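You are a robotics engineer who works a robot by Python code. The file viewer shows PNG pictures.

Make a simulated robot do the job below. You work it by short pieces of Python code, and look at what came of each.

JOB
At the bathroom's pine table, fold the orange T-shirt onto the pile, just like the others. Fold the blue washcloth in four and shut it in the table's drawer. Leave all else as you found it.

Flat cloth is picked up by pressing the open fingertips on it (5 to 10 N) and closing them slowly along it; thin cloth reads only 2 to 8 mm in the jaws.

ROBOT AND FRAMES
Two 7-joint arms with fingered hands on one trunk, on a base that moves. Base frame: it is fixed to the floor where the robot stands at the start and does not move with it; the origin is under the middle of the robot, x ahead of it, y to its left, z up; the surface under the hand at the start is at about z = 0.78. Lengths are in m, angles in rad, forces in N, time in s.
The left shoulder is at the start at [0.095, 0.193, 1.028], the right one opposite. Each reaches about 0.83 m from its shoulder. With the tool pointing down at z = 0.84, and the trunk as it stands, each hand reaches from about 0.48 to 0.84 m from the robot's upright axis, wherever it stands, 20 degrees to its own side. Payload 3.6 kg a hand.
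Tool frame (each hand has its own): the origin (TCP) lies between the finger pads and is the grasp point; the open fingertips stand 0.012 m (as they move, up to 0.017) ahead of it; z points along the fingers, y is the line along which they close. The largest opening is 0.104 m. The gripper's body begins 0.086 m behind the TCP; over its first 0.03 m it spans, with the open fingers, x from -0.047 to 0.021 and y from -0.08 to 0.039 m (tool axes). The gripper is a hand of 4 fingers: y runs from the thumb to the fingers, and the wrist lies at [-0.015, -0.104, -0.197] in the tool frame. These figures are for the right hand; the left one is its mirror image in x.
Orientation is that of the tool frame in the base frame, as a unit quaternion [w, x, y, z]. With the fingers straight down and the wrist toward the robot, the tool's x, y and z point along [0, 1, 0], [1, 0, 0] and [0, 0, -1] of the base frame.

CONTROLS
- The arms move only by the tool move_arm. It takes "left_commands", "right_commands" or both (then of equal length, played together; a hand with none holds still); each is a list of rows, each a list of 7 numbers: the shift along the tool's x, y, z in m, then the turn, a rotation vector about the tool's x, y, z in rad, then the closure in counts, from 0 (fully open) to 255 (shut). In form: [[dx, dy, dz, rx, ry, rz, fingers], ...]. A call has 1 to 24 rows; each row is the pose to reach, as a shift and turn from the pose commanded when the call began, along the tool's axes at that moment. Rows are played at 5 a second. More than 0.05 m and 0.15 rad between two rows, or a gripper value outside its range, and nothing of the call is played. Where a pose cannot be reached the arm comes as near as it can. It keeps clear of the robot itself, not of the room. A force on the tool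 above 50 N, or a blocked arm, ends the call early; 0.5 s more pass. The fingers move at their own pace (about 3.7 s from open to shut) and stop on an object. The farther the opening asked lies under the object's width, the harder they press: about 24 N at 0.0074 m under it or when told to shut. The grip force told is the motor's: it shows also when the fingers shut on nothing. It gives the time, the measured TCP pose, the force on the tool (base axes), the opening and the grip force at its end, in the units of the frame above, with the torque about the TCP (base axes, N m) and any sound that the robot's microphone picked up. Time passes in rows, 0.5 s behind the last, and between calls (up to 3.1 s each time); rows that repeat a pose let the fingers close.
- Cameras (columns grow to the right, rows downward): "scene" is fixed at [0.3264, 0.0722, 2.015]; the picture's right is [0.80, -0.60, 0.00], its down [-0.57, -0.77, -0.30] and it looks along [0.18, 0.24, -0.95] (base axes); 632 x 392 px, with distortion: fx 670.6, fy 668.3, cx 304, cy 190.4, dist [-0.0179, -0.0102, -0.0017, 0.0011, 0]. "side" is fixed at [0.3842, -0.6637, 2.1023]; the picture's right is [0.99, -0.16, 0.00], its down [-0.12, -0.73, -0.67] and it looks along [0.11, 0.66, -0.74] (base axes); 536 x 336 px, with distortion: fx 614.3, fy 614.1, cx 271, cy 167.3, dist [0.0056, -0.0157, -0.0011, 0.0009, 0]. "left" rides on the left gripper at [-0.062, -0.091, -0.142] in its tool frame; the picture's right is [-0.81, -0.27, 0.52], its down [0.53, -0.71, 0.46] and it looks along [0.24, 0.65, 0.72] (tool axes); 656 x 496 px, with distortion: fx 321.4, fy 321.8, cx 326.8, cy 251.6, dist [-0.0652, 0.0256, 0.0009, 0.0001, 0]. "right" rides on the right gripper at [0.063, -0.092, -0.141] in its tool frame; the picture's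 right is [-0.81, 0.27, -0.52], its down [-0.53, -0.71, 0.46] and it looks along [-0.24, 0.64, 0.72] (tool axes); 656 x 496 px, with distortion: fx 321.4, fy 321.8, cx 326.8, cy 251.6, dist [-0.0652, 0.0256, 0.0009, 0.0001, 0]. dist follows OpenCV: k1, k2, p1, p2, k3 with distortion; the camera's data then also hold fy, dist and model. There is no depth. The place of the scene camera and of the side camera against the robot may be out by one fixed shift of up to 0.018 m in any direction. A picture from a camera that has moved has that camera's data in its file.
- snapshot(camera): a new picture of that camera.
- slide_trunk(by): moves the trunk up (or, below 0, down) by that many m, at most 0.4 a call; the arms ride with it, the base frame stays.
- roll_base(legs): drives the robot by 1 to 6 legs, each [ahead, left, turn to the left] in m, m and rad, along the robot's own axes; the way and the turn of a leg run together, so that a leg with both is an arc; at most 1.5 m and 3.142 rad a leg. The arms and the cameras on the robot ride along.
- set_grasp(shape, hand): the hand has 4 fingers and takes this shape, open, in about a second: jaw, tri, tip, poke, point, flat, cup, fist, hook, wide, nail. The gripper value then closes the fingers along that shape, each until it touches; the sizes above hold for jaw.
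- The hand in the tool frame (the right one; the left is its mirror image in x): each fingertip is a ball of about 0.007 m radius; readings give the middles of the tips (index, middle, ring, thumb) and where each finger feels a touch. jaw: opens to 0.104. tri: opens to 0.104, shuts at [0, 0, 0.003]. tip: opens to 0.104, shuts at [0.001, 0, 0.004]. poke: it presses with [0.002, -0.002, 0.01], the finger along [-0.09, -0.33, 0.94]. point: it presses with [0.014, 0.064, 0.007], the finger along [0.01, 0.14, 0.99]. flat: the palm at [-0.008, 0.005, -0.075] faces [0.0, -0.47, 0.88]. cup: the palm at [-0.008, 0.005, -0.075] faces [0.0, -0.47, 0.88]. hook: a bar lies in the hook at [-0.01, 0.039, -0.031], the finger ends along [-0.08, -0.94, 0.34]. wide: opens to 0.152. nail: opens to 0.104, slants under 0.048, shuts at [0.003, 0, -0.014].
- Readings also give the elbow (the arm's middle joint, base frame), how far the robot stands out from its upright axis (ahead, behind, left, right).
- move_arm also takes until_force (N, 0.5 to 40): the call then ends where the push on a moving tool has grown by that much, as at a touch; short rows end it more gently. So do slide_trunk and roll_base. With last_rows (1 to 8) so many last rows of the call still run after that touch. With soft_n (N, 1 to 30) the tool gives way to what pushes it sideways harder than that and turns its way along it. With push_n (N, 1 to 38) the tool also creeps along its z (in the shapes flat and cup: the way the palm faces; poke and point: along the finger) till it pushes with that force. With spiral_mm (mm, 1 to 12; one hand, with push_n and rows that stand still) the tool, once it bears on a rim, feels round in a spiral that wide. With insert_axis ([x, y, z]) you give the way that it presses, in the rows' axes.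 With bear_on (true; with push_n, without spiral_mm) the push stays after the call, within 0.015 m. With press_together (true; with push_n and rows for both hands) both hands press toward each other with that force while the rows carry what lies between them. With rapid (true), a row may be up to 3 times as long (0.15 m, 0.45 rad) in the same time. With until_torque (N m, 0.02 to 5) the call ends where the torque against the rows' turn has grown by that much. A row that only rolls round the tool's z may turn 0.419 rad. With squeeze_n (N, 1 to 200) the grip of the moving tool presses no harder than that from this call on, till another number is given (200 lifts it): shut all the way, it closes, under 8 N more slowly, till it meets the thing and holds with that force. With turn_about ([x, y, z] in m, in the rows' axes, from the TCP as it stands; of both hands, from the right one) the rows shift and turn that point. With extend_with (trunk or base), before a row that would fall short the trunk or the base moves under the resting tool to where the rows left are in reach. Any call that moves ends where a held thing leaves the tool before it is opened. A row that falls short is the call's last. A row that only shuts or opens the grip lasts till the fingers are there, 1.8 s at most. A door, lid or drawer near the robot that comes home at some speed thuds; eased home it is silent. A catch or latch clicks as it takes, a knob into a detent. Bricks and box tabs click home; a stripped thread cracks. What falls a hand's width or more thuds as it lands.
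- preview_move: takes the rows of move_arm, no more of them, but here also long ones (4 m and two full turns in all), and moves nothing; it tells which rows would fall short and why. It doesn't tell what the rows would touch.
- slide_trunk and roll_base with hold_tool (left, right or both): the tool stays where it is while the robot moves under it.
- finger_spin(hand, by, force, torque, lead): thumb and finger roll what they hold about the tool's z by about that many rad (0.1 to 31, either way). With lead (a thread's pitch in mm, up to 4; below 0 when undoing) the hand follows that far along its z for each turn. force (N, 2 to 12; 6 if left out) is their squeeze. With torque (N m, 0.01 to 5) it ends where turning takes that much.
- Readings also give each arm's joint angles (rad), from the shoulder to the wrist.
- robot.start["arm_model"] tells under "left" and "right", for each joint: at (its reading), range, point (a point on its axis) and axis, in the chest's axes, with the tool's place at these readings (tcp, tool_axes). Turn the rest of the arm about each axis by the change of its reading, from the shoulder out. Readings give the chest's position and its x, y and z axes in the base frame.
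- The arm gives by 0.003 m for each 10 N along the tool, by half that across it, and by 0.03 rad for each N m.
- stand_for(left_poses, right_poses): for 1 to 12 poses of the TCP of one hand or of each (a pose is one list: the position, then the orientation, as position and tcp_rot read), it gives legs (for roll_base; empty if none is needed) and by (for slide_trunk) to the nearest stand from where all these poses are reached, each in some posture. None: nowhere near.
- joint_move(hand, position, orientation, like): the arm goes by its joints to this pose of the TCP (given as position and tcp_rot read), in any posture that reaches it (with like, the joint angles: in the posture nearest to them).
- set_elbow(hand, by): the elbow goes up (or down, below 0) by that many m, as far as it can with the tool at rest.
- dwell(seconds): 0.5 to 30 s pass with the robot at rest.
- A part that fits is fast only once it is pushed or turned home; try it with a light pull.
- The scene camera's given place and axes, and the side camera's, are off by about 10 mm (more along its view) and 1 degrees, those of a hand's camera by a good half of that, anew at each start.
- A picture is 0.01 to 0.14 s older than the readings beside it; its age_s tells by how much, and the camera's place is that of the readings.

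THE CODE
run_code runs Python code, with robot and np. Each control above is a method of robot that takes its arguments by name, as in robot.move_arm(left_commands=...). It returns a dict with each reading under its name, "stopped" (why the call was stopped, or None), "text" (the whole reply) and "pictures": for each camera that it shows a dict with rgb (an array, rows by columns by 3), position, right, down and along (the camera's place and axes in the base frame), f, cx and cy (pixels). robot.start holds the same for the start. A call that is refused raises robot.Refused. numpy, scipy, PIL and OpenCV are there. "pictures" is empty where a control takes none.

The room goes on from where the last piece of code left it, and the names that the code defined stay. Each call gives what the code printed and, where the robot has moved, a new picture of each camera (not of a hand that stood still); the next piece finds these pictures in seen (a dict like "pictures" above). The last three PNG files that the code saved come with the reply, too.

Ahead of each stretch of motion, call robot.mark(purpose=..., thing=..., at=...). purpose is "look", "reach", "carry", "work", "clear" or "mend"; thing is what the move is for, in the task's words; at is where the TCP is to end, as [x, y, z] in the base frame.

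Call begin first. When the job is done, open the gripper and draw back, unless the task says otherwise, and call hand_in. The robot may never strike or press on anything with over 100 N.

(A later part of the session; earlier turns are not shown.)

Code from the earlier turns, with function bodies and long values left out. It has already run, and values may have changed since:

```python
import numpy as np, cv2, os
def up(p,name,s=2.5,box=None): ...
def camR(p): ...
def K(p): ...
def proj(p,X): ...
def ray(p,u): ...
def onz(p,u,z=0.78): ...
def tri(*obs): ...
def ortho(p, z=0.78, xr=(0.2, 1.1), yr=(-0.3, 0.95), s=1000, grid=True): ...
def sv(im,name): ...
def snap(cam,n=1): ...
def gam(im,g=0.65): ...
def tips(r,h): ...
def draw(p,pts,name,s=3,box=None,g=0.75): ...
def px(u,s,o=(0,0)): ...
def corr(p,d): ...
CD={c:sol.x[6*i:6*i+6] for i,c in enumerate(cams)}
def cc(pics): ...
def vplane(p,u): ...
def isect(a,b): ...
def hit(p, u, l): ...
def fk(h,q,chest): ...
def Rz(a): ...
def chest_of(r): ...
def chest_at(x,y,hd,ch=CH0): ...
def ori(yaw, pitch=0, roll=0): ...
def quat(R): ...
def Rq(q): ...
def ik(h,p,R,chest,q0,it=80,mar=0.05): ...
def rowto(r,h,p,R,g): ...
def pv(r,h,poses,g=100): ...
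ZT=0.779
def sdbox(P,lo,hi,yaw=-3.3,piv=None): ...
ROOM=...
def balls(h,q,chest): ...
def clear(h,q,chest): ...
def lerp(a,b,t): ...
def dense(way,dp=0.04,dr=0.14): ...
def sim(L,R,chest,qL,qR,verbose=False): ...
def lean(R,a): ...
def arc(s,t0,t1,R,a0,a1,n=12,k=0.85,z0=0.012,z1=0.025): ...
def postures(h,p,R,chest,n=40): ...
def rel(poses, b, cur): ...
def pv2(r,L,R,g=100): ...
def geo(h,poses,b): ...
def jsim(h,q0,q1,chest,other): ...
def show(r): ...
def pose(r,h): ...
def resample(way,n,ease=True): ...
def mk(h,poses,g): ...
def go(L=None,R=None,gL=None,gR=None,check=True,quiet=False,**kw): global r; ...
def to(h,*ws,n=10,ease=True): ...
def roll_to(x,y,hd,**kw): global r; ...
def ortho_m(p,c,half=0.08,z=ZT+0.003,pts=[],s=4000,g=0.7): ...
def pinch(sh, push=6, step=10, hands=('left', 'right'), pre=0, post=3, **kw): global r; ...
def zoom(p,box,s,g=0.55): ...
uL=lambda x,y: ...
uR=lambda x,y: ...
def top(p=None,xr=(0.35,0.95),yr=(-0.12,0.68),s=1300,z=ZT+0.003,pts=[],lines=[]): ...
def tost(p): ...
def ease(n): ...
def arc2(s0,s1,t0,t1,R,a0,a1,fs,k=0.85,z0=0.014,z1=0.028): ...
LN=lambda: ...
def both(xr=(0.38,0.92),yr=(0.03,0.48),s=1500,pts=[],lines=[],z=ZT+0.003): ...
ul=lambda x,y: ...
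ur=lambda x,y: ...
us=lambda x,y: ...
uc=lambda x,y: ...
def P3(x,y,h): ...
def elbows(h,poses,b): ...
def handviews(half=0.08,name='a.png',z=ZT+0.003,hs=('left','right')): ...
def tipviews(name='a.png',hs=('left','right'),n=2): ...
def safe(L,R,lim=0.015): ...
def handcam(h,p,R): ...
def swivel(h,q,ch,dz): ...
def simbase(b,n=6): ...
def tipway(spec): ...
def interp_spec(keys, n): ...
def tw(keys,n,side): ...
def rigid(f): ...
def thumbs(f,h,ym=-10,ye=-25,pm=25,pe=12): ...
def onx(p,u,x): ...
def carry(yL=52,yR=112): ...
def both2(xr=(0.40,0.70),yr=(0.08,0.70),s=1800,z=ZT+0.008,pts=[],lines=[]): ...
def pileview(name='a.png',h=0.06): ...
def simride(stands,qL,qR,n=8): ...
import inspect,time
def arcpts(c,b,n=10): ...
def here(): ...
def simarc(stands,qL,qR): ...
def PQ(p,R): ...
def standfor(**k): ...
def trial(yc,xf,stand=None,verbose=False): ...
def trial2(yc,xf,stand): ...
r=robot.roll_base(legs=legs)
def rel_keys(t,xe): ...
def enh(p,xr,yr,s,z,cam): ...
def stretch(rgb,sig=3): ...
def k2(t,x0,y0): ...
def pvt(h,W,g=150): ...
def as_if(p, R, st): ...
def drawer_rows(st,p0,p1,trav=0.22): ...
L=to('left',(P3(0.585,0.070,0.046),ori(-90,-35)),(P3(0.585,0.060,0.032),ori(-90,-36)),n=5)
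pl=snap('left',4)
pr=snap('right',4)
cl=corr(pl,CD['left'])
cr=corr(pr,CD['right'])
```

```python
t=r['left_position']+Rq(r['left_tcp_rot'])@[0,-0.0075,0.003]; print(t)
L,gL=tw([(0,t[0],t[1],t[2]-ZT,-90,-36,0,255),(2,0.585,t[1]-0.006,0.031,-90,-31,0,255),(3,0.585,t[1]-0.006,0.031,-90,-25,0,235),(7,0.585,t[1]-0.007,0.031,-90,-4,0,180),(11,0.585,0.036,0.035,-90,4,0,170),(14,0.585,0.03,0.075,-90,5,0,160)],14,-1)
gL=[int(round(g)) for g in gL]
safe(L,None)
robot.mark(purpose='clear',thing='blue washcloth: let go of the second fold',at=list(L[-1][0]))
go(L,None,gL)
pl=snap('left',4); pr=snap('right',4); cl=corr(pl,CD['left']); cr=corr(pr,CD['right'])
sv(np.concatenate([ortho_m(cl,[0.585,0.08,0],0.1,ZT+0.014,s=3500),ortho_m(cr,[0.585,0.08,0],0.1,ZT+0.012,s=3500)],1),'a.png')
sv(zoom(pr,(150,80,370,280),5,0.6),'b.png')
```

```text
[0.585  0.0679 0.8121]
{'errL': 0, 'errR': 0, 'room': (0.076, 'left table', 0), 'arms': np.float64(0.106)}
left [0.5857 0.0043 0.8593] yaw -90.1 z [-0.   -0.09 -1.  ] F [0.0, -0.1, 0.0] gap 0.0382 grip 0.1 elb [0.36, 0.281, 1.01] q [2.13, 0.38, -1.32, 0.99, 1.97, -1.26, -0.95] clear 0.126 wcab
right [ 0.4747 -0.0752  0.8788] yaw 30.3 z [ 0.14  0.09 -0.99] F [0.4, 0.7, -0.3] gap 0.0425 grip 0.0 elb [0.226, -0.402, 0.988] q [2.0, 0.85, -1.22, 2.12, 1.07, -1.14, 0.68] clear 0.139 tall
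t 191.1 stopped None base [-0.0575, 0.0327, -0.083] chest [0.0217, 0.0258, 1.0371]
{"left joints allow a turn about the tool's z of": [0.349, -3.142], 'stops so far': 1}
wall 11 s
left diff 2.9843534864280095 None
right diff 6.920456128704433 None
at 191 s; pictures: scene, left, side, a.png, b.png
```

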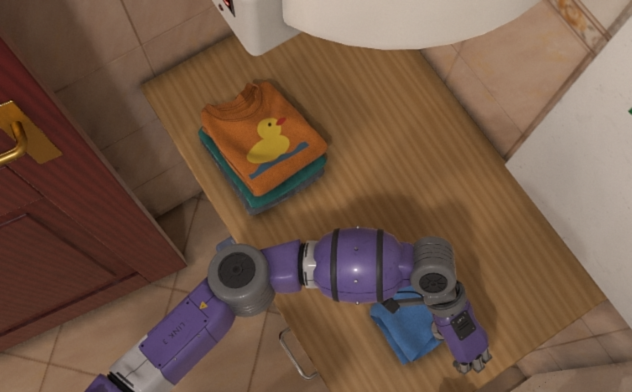

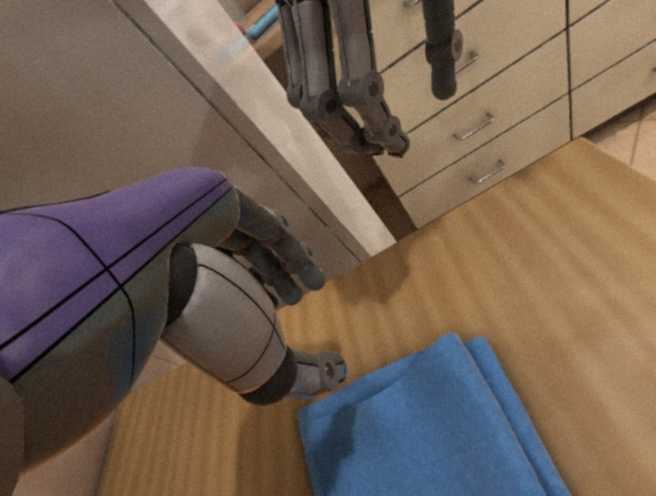

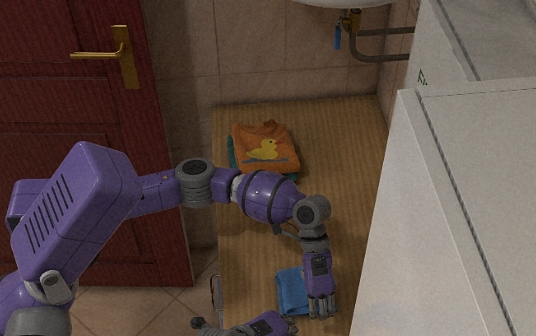

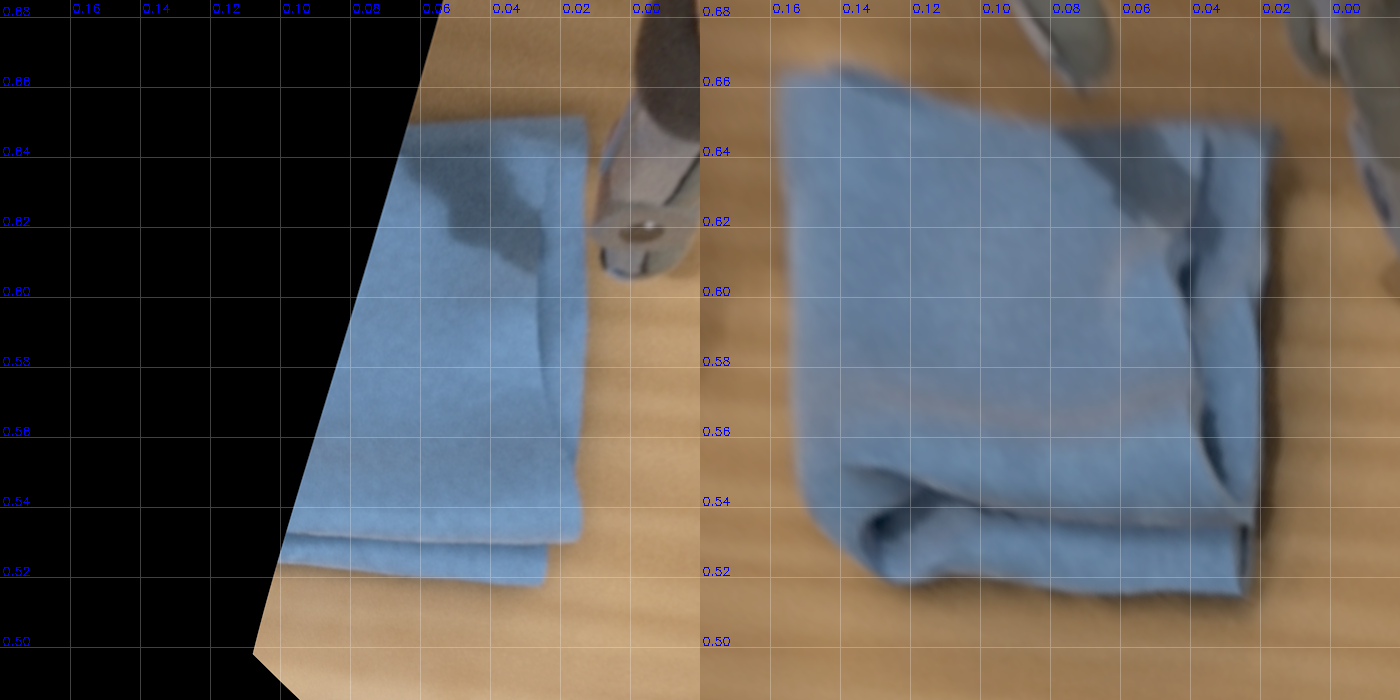

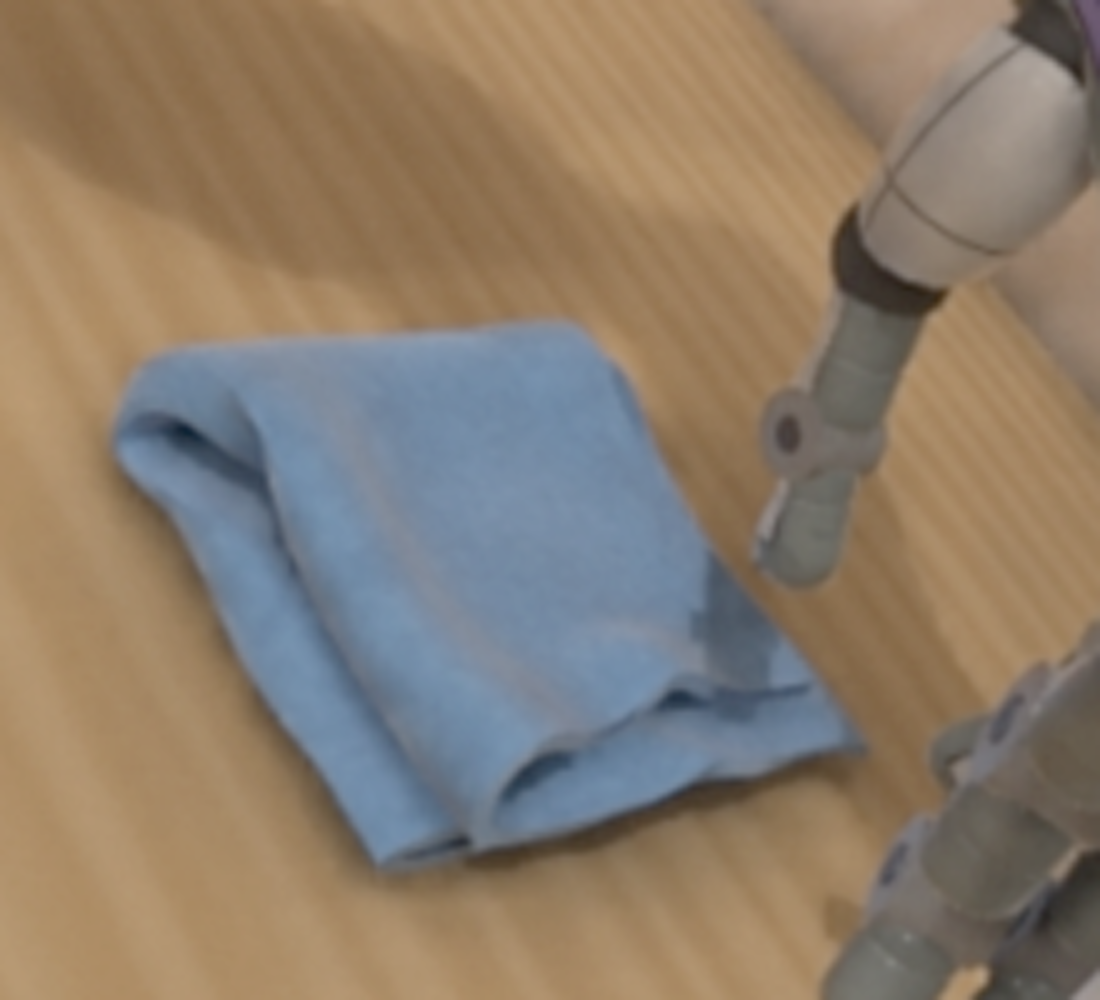

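```python
ps=snap('side',6); cs=corr(ps,CD['side']); psc=snap('scene',4); cc_=corr(psc,CD['scene'])
def plane_view(p,o,u,v,ur,vr,s):
    U,V=np.meshgrid(np.arange(ur[0],ur[1],1/s),np.arange(vr[1],vr[0],-1/s))
    P=np.array(o)+U[...,None]*np.array(u)+V[...,None]*np.array(v)
    uv=np.array(proj(p,P.reshape(-1,3))); uv=uv.reshape(*U.shape,2) if uv.shape[-1]==2 else np.moveaxis(uv.reshape(2,*U.shape),0,-1)
    return cv2.remap(p['rgb'],uv[...,0].astype(np.float32),uv[...,1].astype(np.float32),cv2.INTER_CUBIC)
u=np.array([np.cos(np.radians(-10)),np.sin(np.radians(-10)),0])
im=plane_view(cs,[0.28,0.615,0],u,[0,0,1],(-1.0,0.1),(0,1.5),600); sv(gam(im,0.55),'a.png')
for uv in[(655,110),(655,0),(600,0),(655,60)]: print(uv,np.round(onz(cl,uv,0.0),2))
sv(np.concatenate([zoom(psc,(260,300,350,392),8,0.6),zoom(ps,(180,244,270,336),8,0.6)],1),'b.png')
sv(zoom(pr,(0,180,160,400),4,0.6),'c.png')
```

```text
side diff 2.997414341980573 None
scene diff 0.8413456363558082 None
(655, 110) [[-0.34 -0.65  0.  ]]
(655, 0) [[-0.76 -1.11  0.  ]]
(600, 0) [[-0.74 -1.32  0.  ]]
(655, 60) [[-0.51 -0.83  0.  ]]
at 191 s; pictures: a.png, b.png, c.png
```

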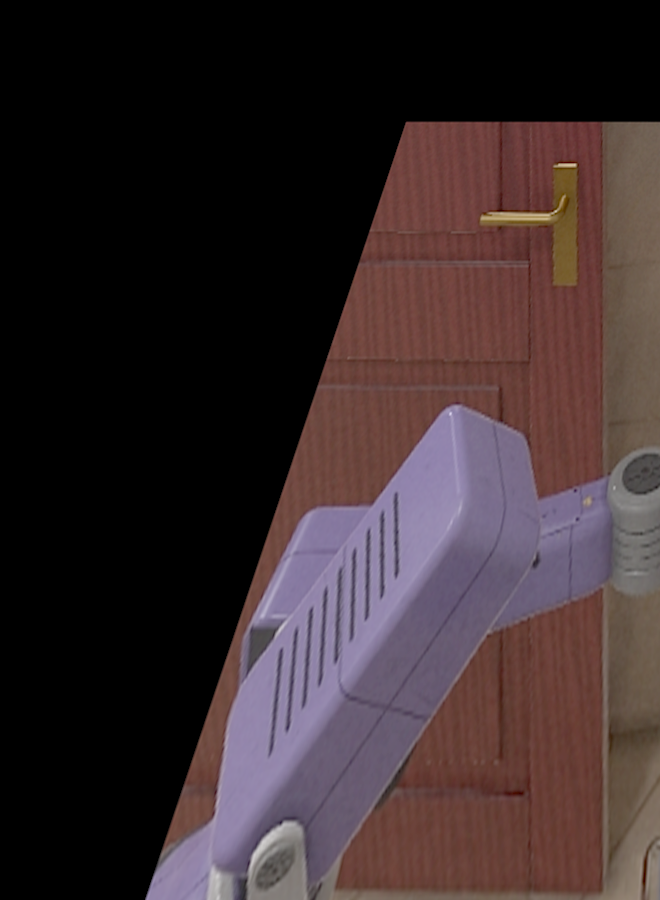

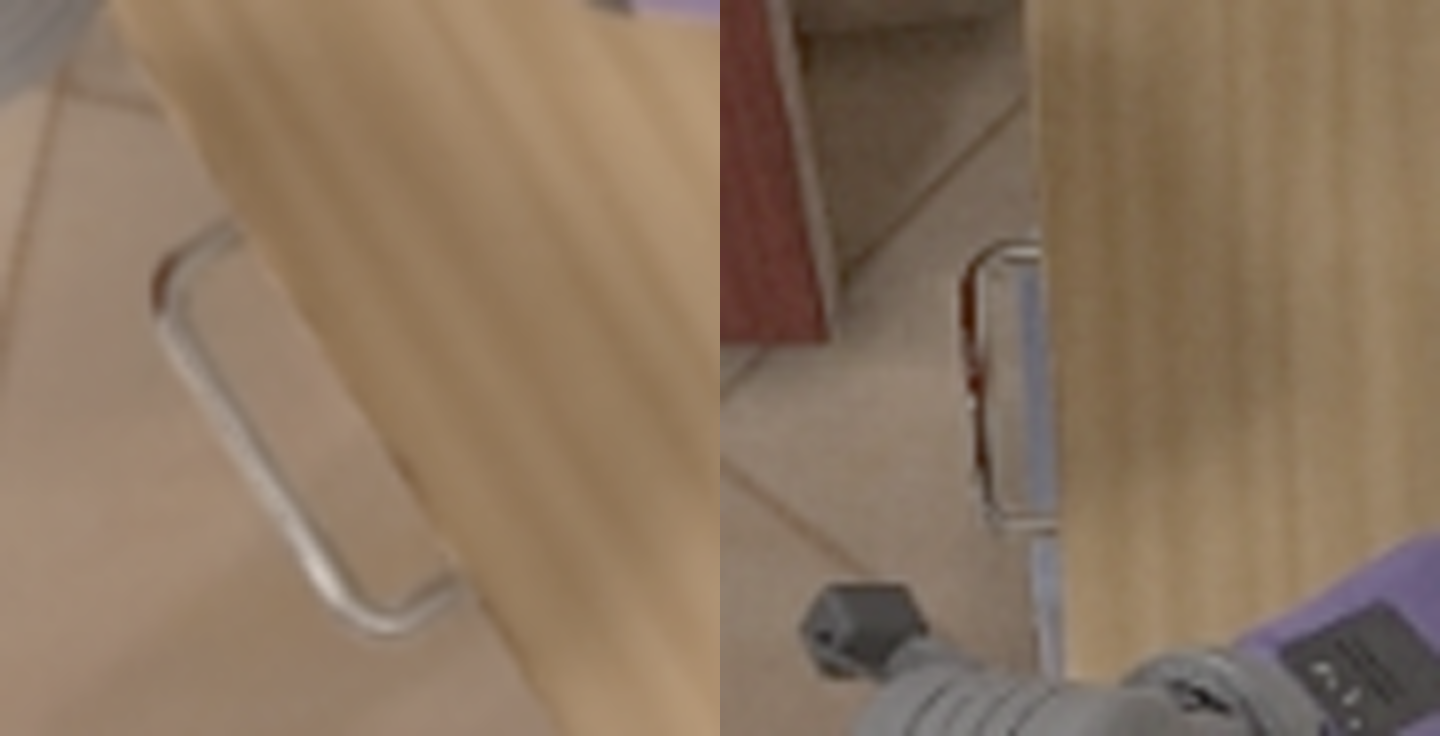

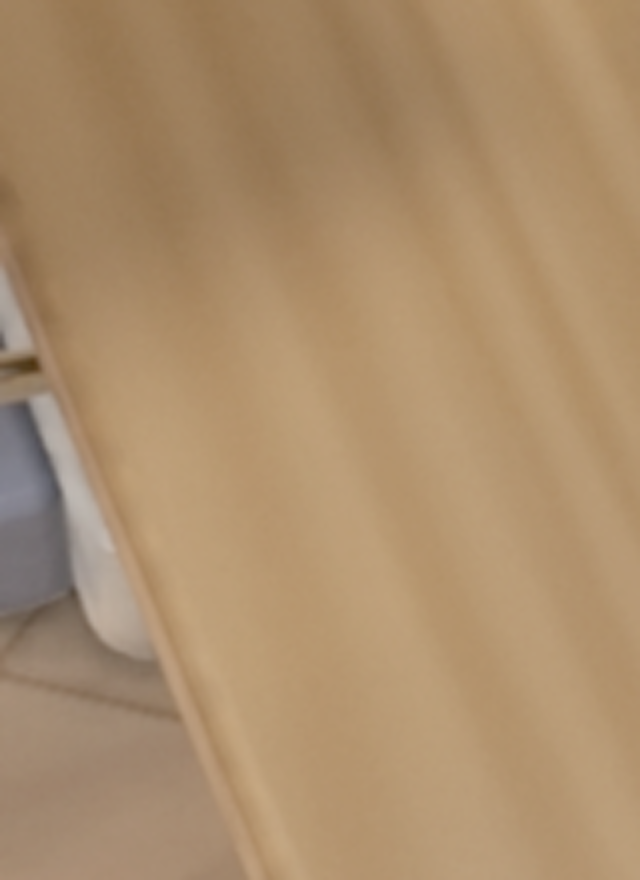

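```python
for nm,a_,b_ in[('left end',(260+170/8,300+285/8),(180+(975-720)/8,244+268/8)),('right end',(260+372/8,300+622/8),(180+(995-720)/8,244+522/8))]:
    print(nm,tri((cc_,np.array(a_)-0.5+1/16),(cs,np.array(b_)-0.5+1/16)))
cur=here(); res=[]
for st in[(-0.2,0.1,-3),(-0.2,0.13,-10),(-0.18,0.12,-15),(-0.17,0.12,-22),(-0.15,0.15,-25),(-0.2,0.12,-20)]:
    out=[]
    for p0,p1,tr_ in[(40,20,0.22),(40,40,0.22),(35,10,0.26),(50,30,0.24)]:
        t=pvt('right',drawer_rows(st,p0,p1,tr_)); out.append('ok' if t.startswith('every') else t[28:75])
    W=[(np.array([0.45,0.15,0.93]),ori(-90,20)),(np.array([0.29,0.13,0.88]),ori(-93,25)),(np.array([0.29,0.14,0.76]),ori(-93,25)),(np.array([0.295,0.24,0.68]),ori(-93,15))]
    t=pvt('left',[as_if(p,R,st) for p,R in W])
    print(st,out,'| L',t[:110])
```

```text
left end (array([0.3676, 0.207 , 0.7097]), [array([-1. ,  0.9]), array([ 1. , -0.2])])
right end (array([0.3622, 0.1141, 0.7079]), [array([-0.3,  0.3]), array([ 0.3, -0. ])])
(-0.2, 0.1, -3) ['ok', 'ok', 'ok', 'ok'] | L every row is in reach
(-0.2, 0.13, -10) ['ok', 'ok', 'ok', 'ok'] | L every row is in reach
(-0.18, 0.12, -15) ['ok', 'ok', 'ok', 'ok'] | L every row is in reach
(-0.17, 0.12, -22) ['ok', 'ok', 'ok', 'ok'] | L every row is in reach
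(-0.15, 0.15, -25) ['ok', 'ok', " row 8 (row 8: the arm would meet the robot's b", 'ok'] | L every row is in reach
(-0.2, 0.12, -20) ['ok', 'ok', 'ok', 'ok'] | L every row is in reach
at 191 s; pictures: scene, side
```

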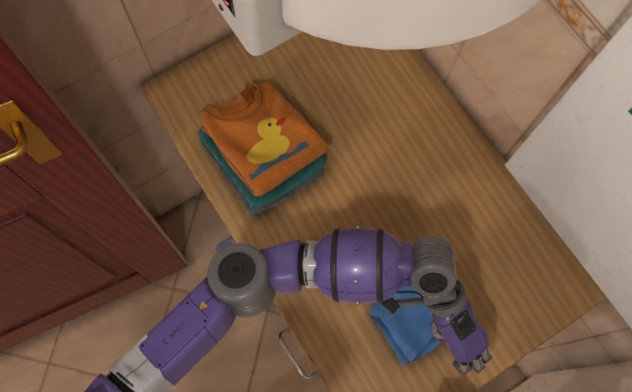

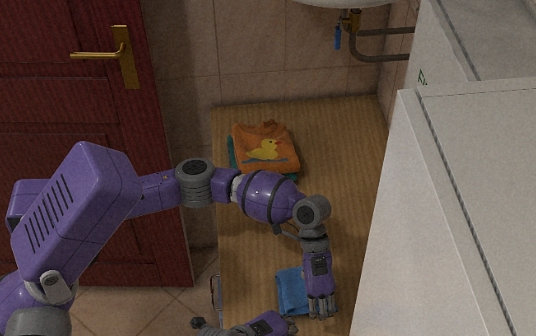

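```python
ROOM.pop('thandle',None)
HB=np.array([0.365,0.1605,0.708])
for st in[(-0.14,0.13,-28),(-0.15,0.13,-30),(-0.13,0.14,-32),(-0.15,0.11,-28),(-0.16,0.12,-35)]:
    out=[]
    for p0,p1,tr_ in[(40,20,0.23),(40,40,0.23),(45,30,0.26)]:
        t=pvt('right',drawer_rows(st,p0,p1,tr_)); out.append('ok' if t.startswith('every') else t[28:75])
    W=[(P3(0.585,0.13,0.06),ori(-90,12)),(P3(0.585,0.13,0.012),ori(-90,12)),(P3(0.585,0.11,0.012),ori(-90,12)),(np.array([0.45,0.15,0.93]),ori(-90,20)),(np.array([0.29,0.13,0.88]),ori(-93,25)),(np.array([0.29,0.14,0.76]),ori(-93,25)),(np.array([0.295,0.24,0.68]),ori(-93,15))]
    t=pvt('left',[as_if(p,R,st) for p,R in W])
    ch,q={},{}
    import io,contextlib
    with contextlib.redirect_stdout(io.StringIO()): ch,q=simbase(st)
    tb=ROOM.pop('table'); w,_,_=sim(resample([pose(r,'left')]+W,30,False),None,ch,q['left'],r['right_joint angles']); ROOM['table']=tb
    print(st,out,'| L',t[:110],geo('left',W[1:3],st),w['room'],w['errL'])
```

```text
(-0.14, 0.13, -28) [" row 8 (row 8: the arm would meet the robot's b", " row 8 (row 8: the arm would meet the robot's b", " row 8 (row 8: the arm would meet the robot's b"] | L every row is in reach [(0.57, -29), (0.57, -27)] (np.float64(0.023), 'left dhandle', 20) 0
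(-0.15, 0.13, -30) [" row 8 (row 8: the arm would meet the robot's b", " row 8 (row 8: the arm would meet the robot's b", " row 8 (row 8: the arm would meet the robot's b"] | L every row is in reach [(0.57, -32), (0.57, -30)] (np.float64(0.022), 'left dhandle', 20) 0
(-0.13, 0.14, -32) [" row 8 (row 8: the arm would meet the robot's b", " row 8 (row 8: the arm would meet the robot's b", " row 7, 8 (row 7: the arm would meet the robot'"] | L every row is in reach [(0.55, -34), (0.55, -32)] (np.float64(0.013), 'left dhandle', 20) 0
(-0.15, 0.11, -28) [" row 8 (row 8: the arm would meet the robot's b", " row 8 (row 8: the arm would meet the robot's b", " row 8 (row 8: the arm would meet the robot's b"] | L every row is in reach [(0.58, -31), (0.58, -29)] (np.float64(0.029), 'left dhandle', 20) 0
(-0.16, 0.12, -35) [" row 8 (row 8: the arm would meet the robot's b", " row 8 (row 8: the arm would meet the robot's b", " row 8 (row 8: the arm would meet the robot's b"] | L every row is in reach [(0.58, -40), (0.57, -38)] (np.float64(0.027), 'left dhandle', 20) 0
at 191 s; pictures: scene, side
```

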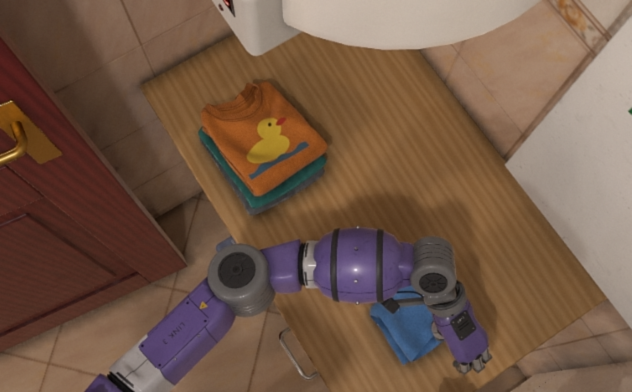

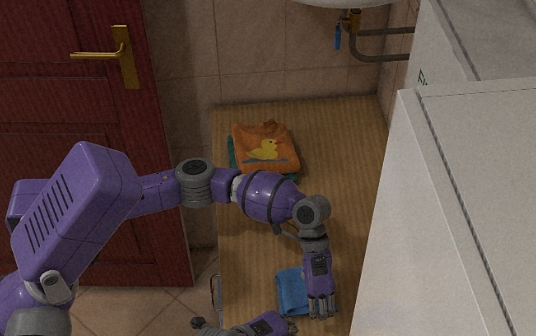

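```python
R3=ori(-90,12)
L=to('left',(P3(0.586,0.09,0.075),ori(-90,9)),(P3(0.586,0.128,0.062),R3),(P3(0.586,0.131,0.044),R3),n=8)
safe(L,None)
robot.mark(purpose='reach',thing='folded blue washcloth, at its spine',at=list(P3(0.586,0.129,0.019)))
go(L,None,[155,148,142,138,138,138,138,138]); print(tips(r,'left').round(4))
pl=snap('left',4); pr=snap('right',4); cl=corr(pl,CD['left']); cr=corr(pr,CD['right'])
sv(np.concatenate([ortho_m(cl,[0.585,0.1,0],0.1,ZT+0.010,pts=tips(r,'left'),s=3500),ortho_m(cr,[0.585,0.1,0],0.1,ZT+0.012,pts=tips(r,'left'),s=3500)],1),'a.png')
sv(both((0.48,0.72),(-0.05,0.30),2200,z=ZT+0.012),'c.png')
```

```text
{'errL': 0, 'errR': 0, 'room': (0.088, 'left table', 7), 'arms': np.float64(0.129)}
left [0.5854 0.1312 0.8235] yaw -90.0 z [-0.   -0.2  -0.98] F [-0.1, -0.1, -0.2] gap 0.0467 grip 0.0 elb [0.326, 0.364, 0.975] q [1.99, 0.66, -1.21, 1.03, 2.09, -1.33, -1.22] clear 0.088 table
right [ 0.4748 -0.0753  0.8787] yaw 30.3 z [ 0.14  0.09 -0.99] F [0.6, 0.5, -0.3] gap 0.0425 grip 0.0 elb [0.226, -0.402, 0.988] q [2.0, 0.85, -1.22, 2.12, 1.07, -1.15, 0.68] clear 0.138 tall
t 193.0 stopped None base [-0.0575, 0.0327, -0.083] chest [0.0221, 0.0258, 1.036]
{"left joints allow a turn about the tool's z of": [0.524, -3.84], 'stops so far': 1}
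wall 3 s
[[0.5794 0.1009 0.826 ]
 [0.5969 0.1008 0.8257]
 [0.6119 0.1001 0.8293]
 [0.5852 0.1621 0.8144]]
left diff 3.3134435238001574 None
right diff 8.740611886965644 None
at 193 s; pictures: scene, left, side, a.png, c.png
```

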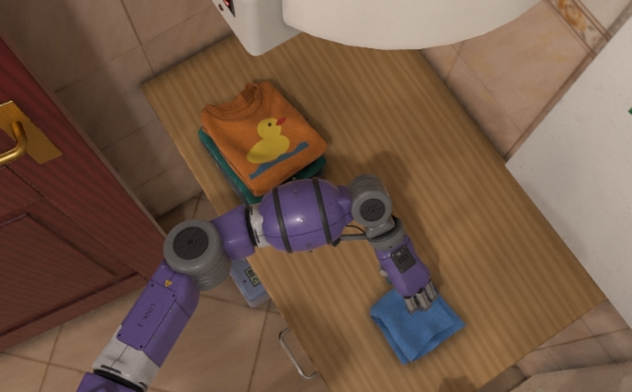

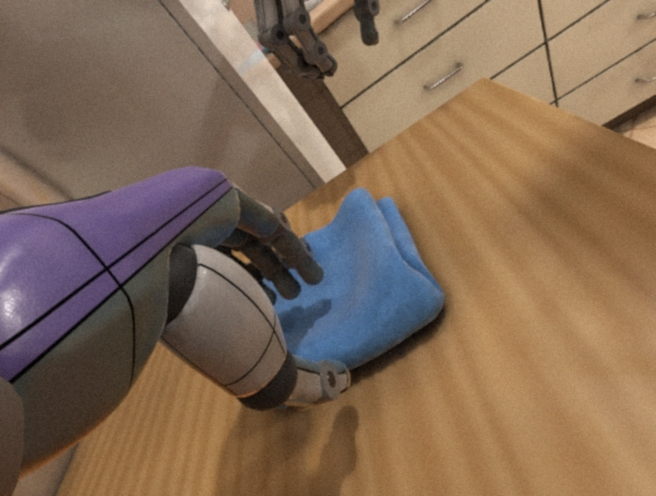

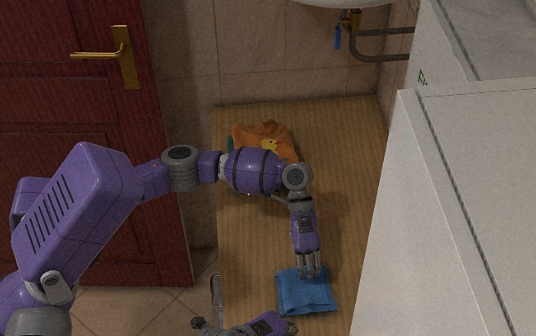

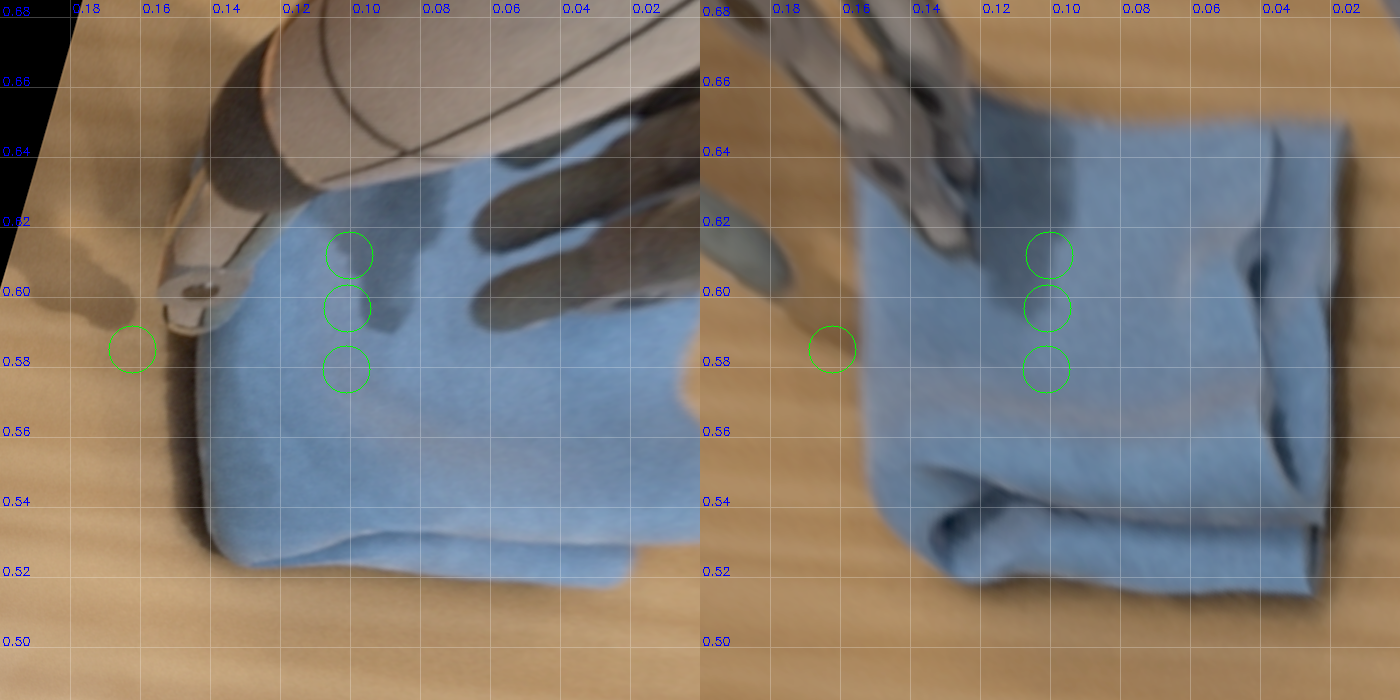

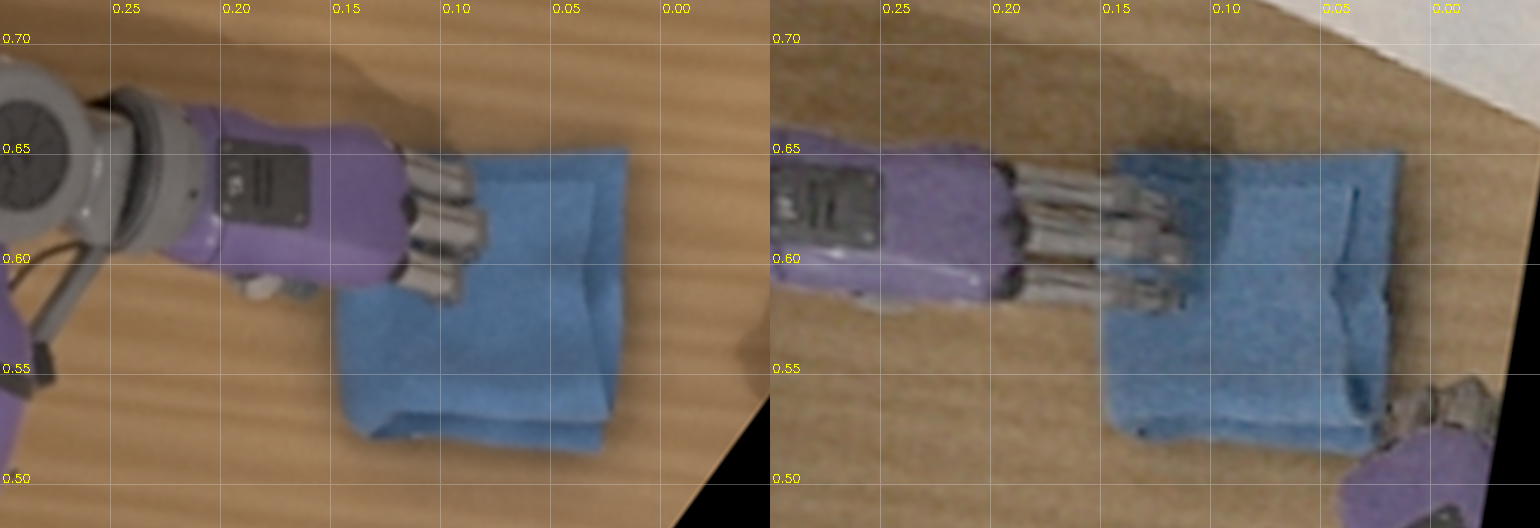

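```python
L=to('left',(P3(0.5855,0.128,0.0245),R3),n=3)
go(L,None,138,quiet=True); print(r['left_force'],r['left_ft_torque'])
go([pose(r,'left')]*4,None,push_n=6,check=False,quiet=True)
print(r['left_position'],r['left_force'],r['left_ft_torque']); print(tips(r,'left').round(4))
robot.mark(purpose='work',thing='folded blue washcloth: pinch its spine',at=list(P3(0.5855,0.112,0.018)))
pinch({'left':0.7},hands=('left',),step=11,post=2,squeeze_n=16)
pl=snap('left',4); sv(zoom(pl,(200,130,520,420),3.6,0.6),'a.png')
pr=snap('right',4); sv(zoom(pr,(150,60,370,280),4.5,0.6),'b.png')
```

```text
[-0.2, 0.0, 0.3] [0.0, -0.01, 0.01]
[0.5861, 0.1267, 0.7986] [-0.1, 0.6, 3.8] [0.04, 0.02, -0.02]
[[0.5795 0.0945 0.8011]
 [0.5975 0.0956 0.8007]
 [0.6126 0.0957 0.8045]
 [0.586  0.1558 0.7892]]
left [0.586  0.1107 0.7993] yaw -90.0 z [ 0.   -0.21 -0.98] F [-0.1, 2.2, 6.1] gap 0.0167 grip 15.9 elb [0.329, 0.353, 0.961] q [1.94, 0.62, -1.2, 1.03, 2.07, -1.28, -1.23] clear 0.064 table
right [ 0.4744 -0.0752  0.8789] yaw 30.3 z [ 0.14  0.09 -0.99] F [0.6, 0.4, -0.6] gap 0.0425 grip 0.1 elb [0.226, -0.402, 0.988] q [2.0, 0.85, -1.22, 2.12, 1.07, -1.15, 0.68] clear 0.139 tall
t 197.8 stopped None base [-0.0575, 0.0327, -0.083] chest [0.0216, 0.0259, 1.0361]
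{'left_mean force': [0.0, 2.21, 6.05], 'right_mean force': [0.64, 0.53, -0.59], "left joints allow a turn about the tool's z of": [0.524, -3.665], 'stops so far': 1}
wall 19
[[-0.0054, 0.0147, 0.0035], [0.0117, 0.0152, 0.0025], [0.0269, 0.0107, 0.0009], [-0.0023, -0.0091, 0.0009]]
left diff 5.017376819433517 None
right diff 2.896698998492001 None
at 198 s; pictures: scene, left, side, a.png, b.png
```

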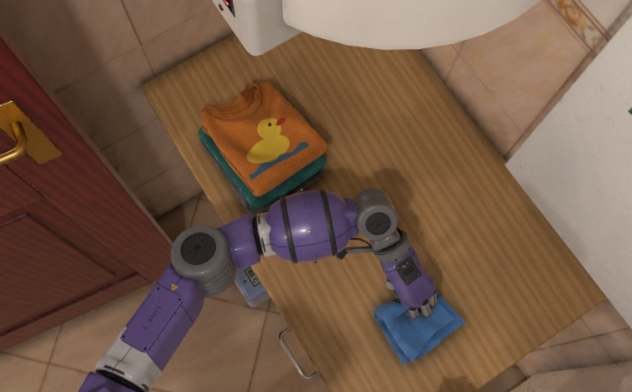

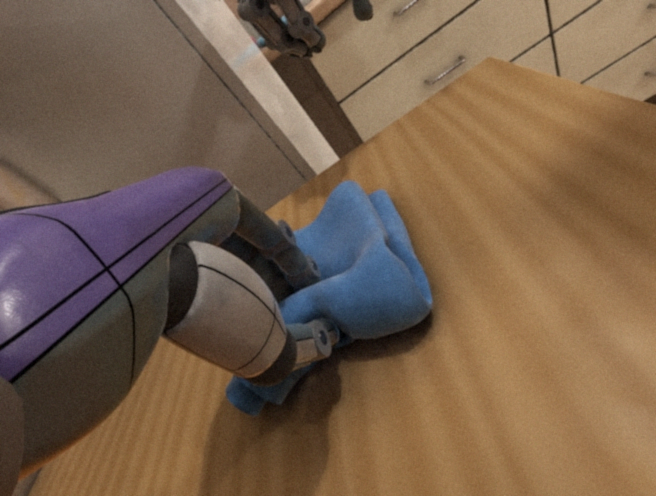

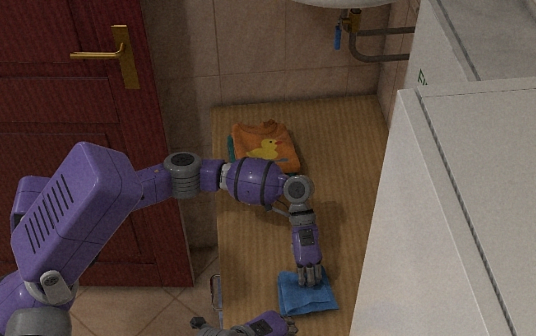

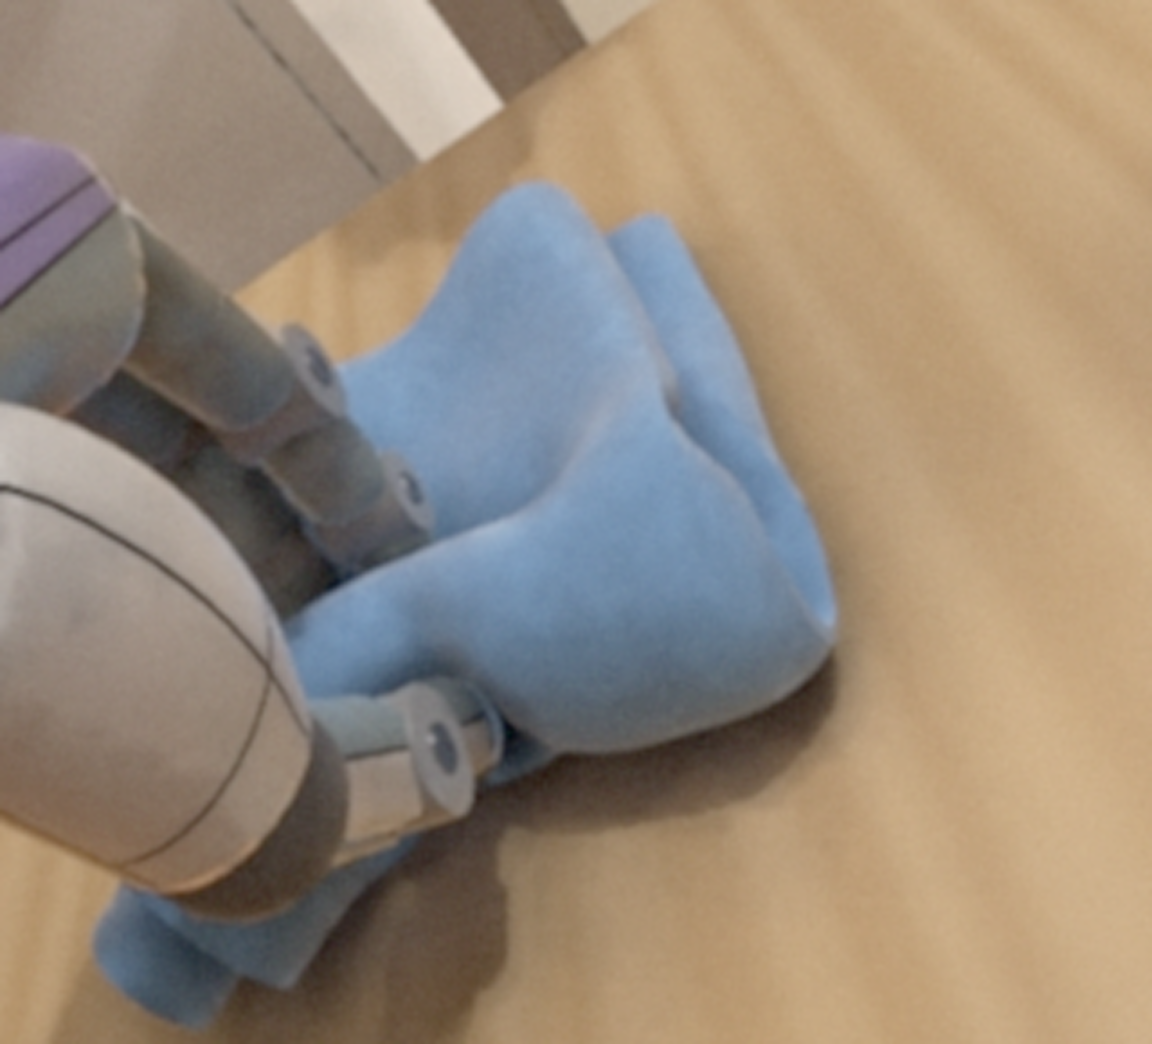

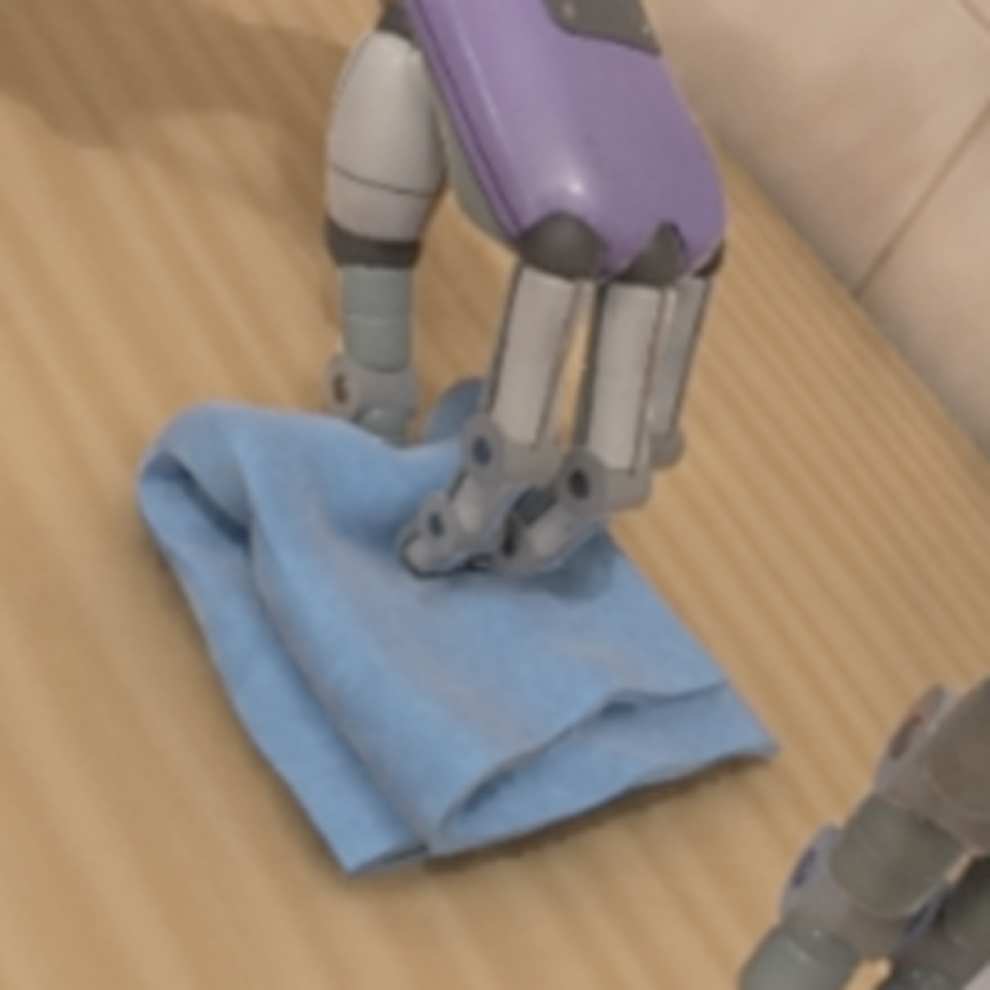

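```python
robot.mark(purpose='carry',thing='folded blue washcloth',at=list(P3(0.575,0.11,0.135)))
L=to('left',(P3(0.586,0.111,0.04),ori(-90,15)),(P3(0.585,0.108,0.068),ori(-90,20)),n=6)
go(L,None); print(r['left_fingertips'])
pl=snap('left',4); sv(zoom(pl,(200,130,520,440),3.4,0.6),'a.png')
pr=snap('right',4); sv(zoom(pr,(150,40,370,280),4.2,0.6),'b.png')
```

```text
left [0.5845 0.1071 0.8446] yaw -90.0 z [ 0.   -0.34 -0.94] F [0.1, -0.4, -0.5] gap 0.0138 grip 15.6 elb [0.326, 0.361, 0.965] q [1.94, 0.64, -1.11, 1.04, 2.15, -1.31, -1.22] clear 0.104 table
right [ 0.4747 -0.0752  0.8787] yaw 30.3 z [ 0.14  0.09 -0.99] F [0.7, 0.5, -0.5] gap 0.0425 grip 0.1 elb [0.226, -0.402, 0.988] q [2.0, 0.85, -1.22, 2.12, 1.07, -1.15, 0.68] clear 0.139 tall
t 199.4 stopped None base [-0.0575, 0.0327, -0.083] chest [0.022, 0.0258, 1.036]
{"left joints allow a turn about the tool's z of": [0.524, -3.84], 'stops so far': 1}
wall 9 s
[[-0.0054, 0.0147, 0.0035], [0.0111, 0.0142, 0.0046], [0.0281, 0.0097, 0.0012], [-0.0023, -0.0091, 0.0009]]
left diff 3.9577606625360606 None
right diff 8.645374377130867 None
at 200 s; pictures: scene, left, side, a.png, b.png
```

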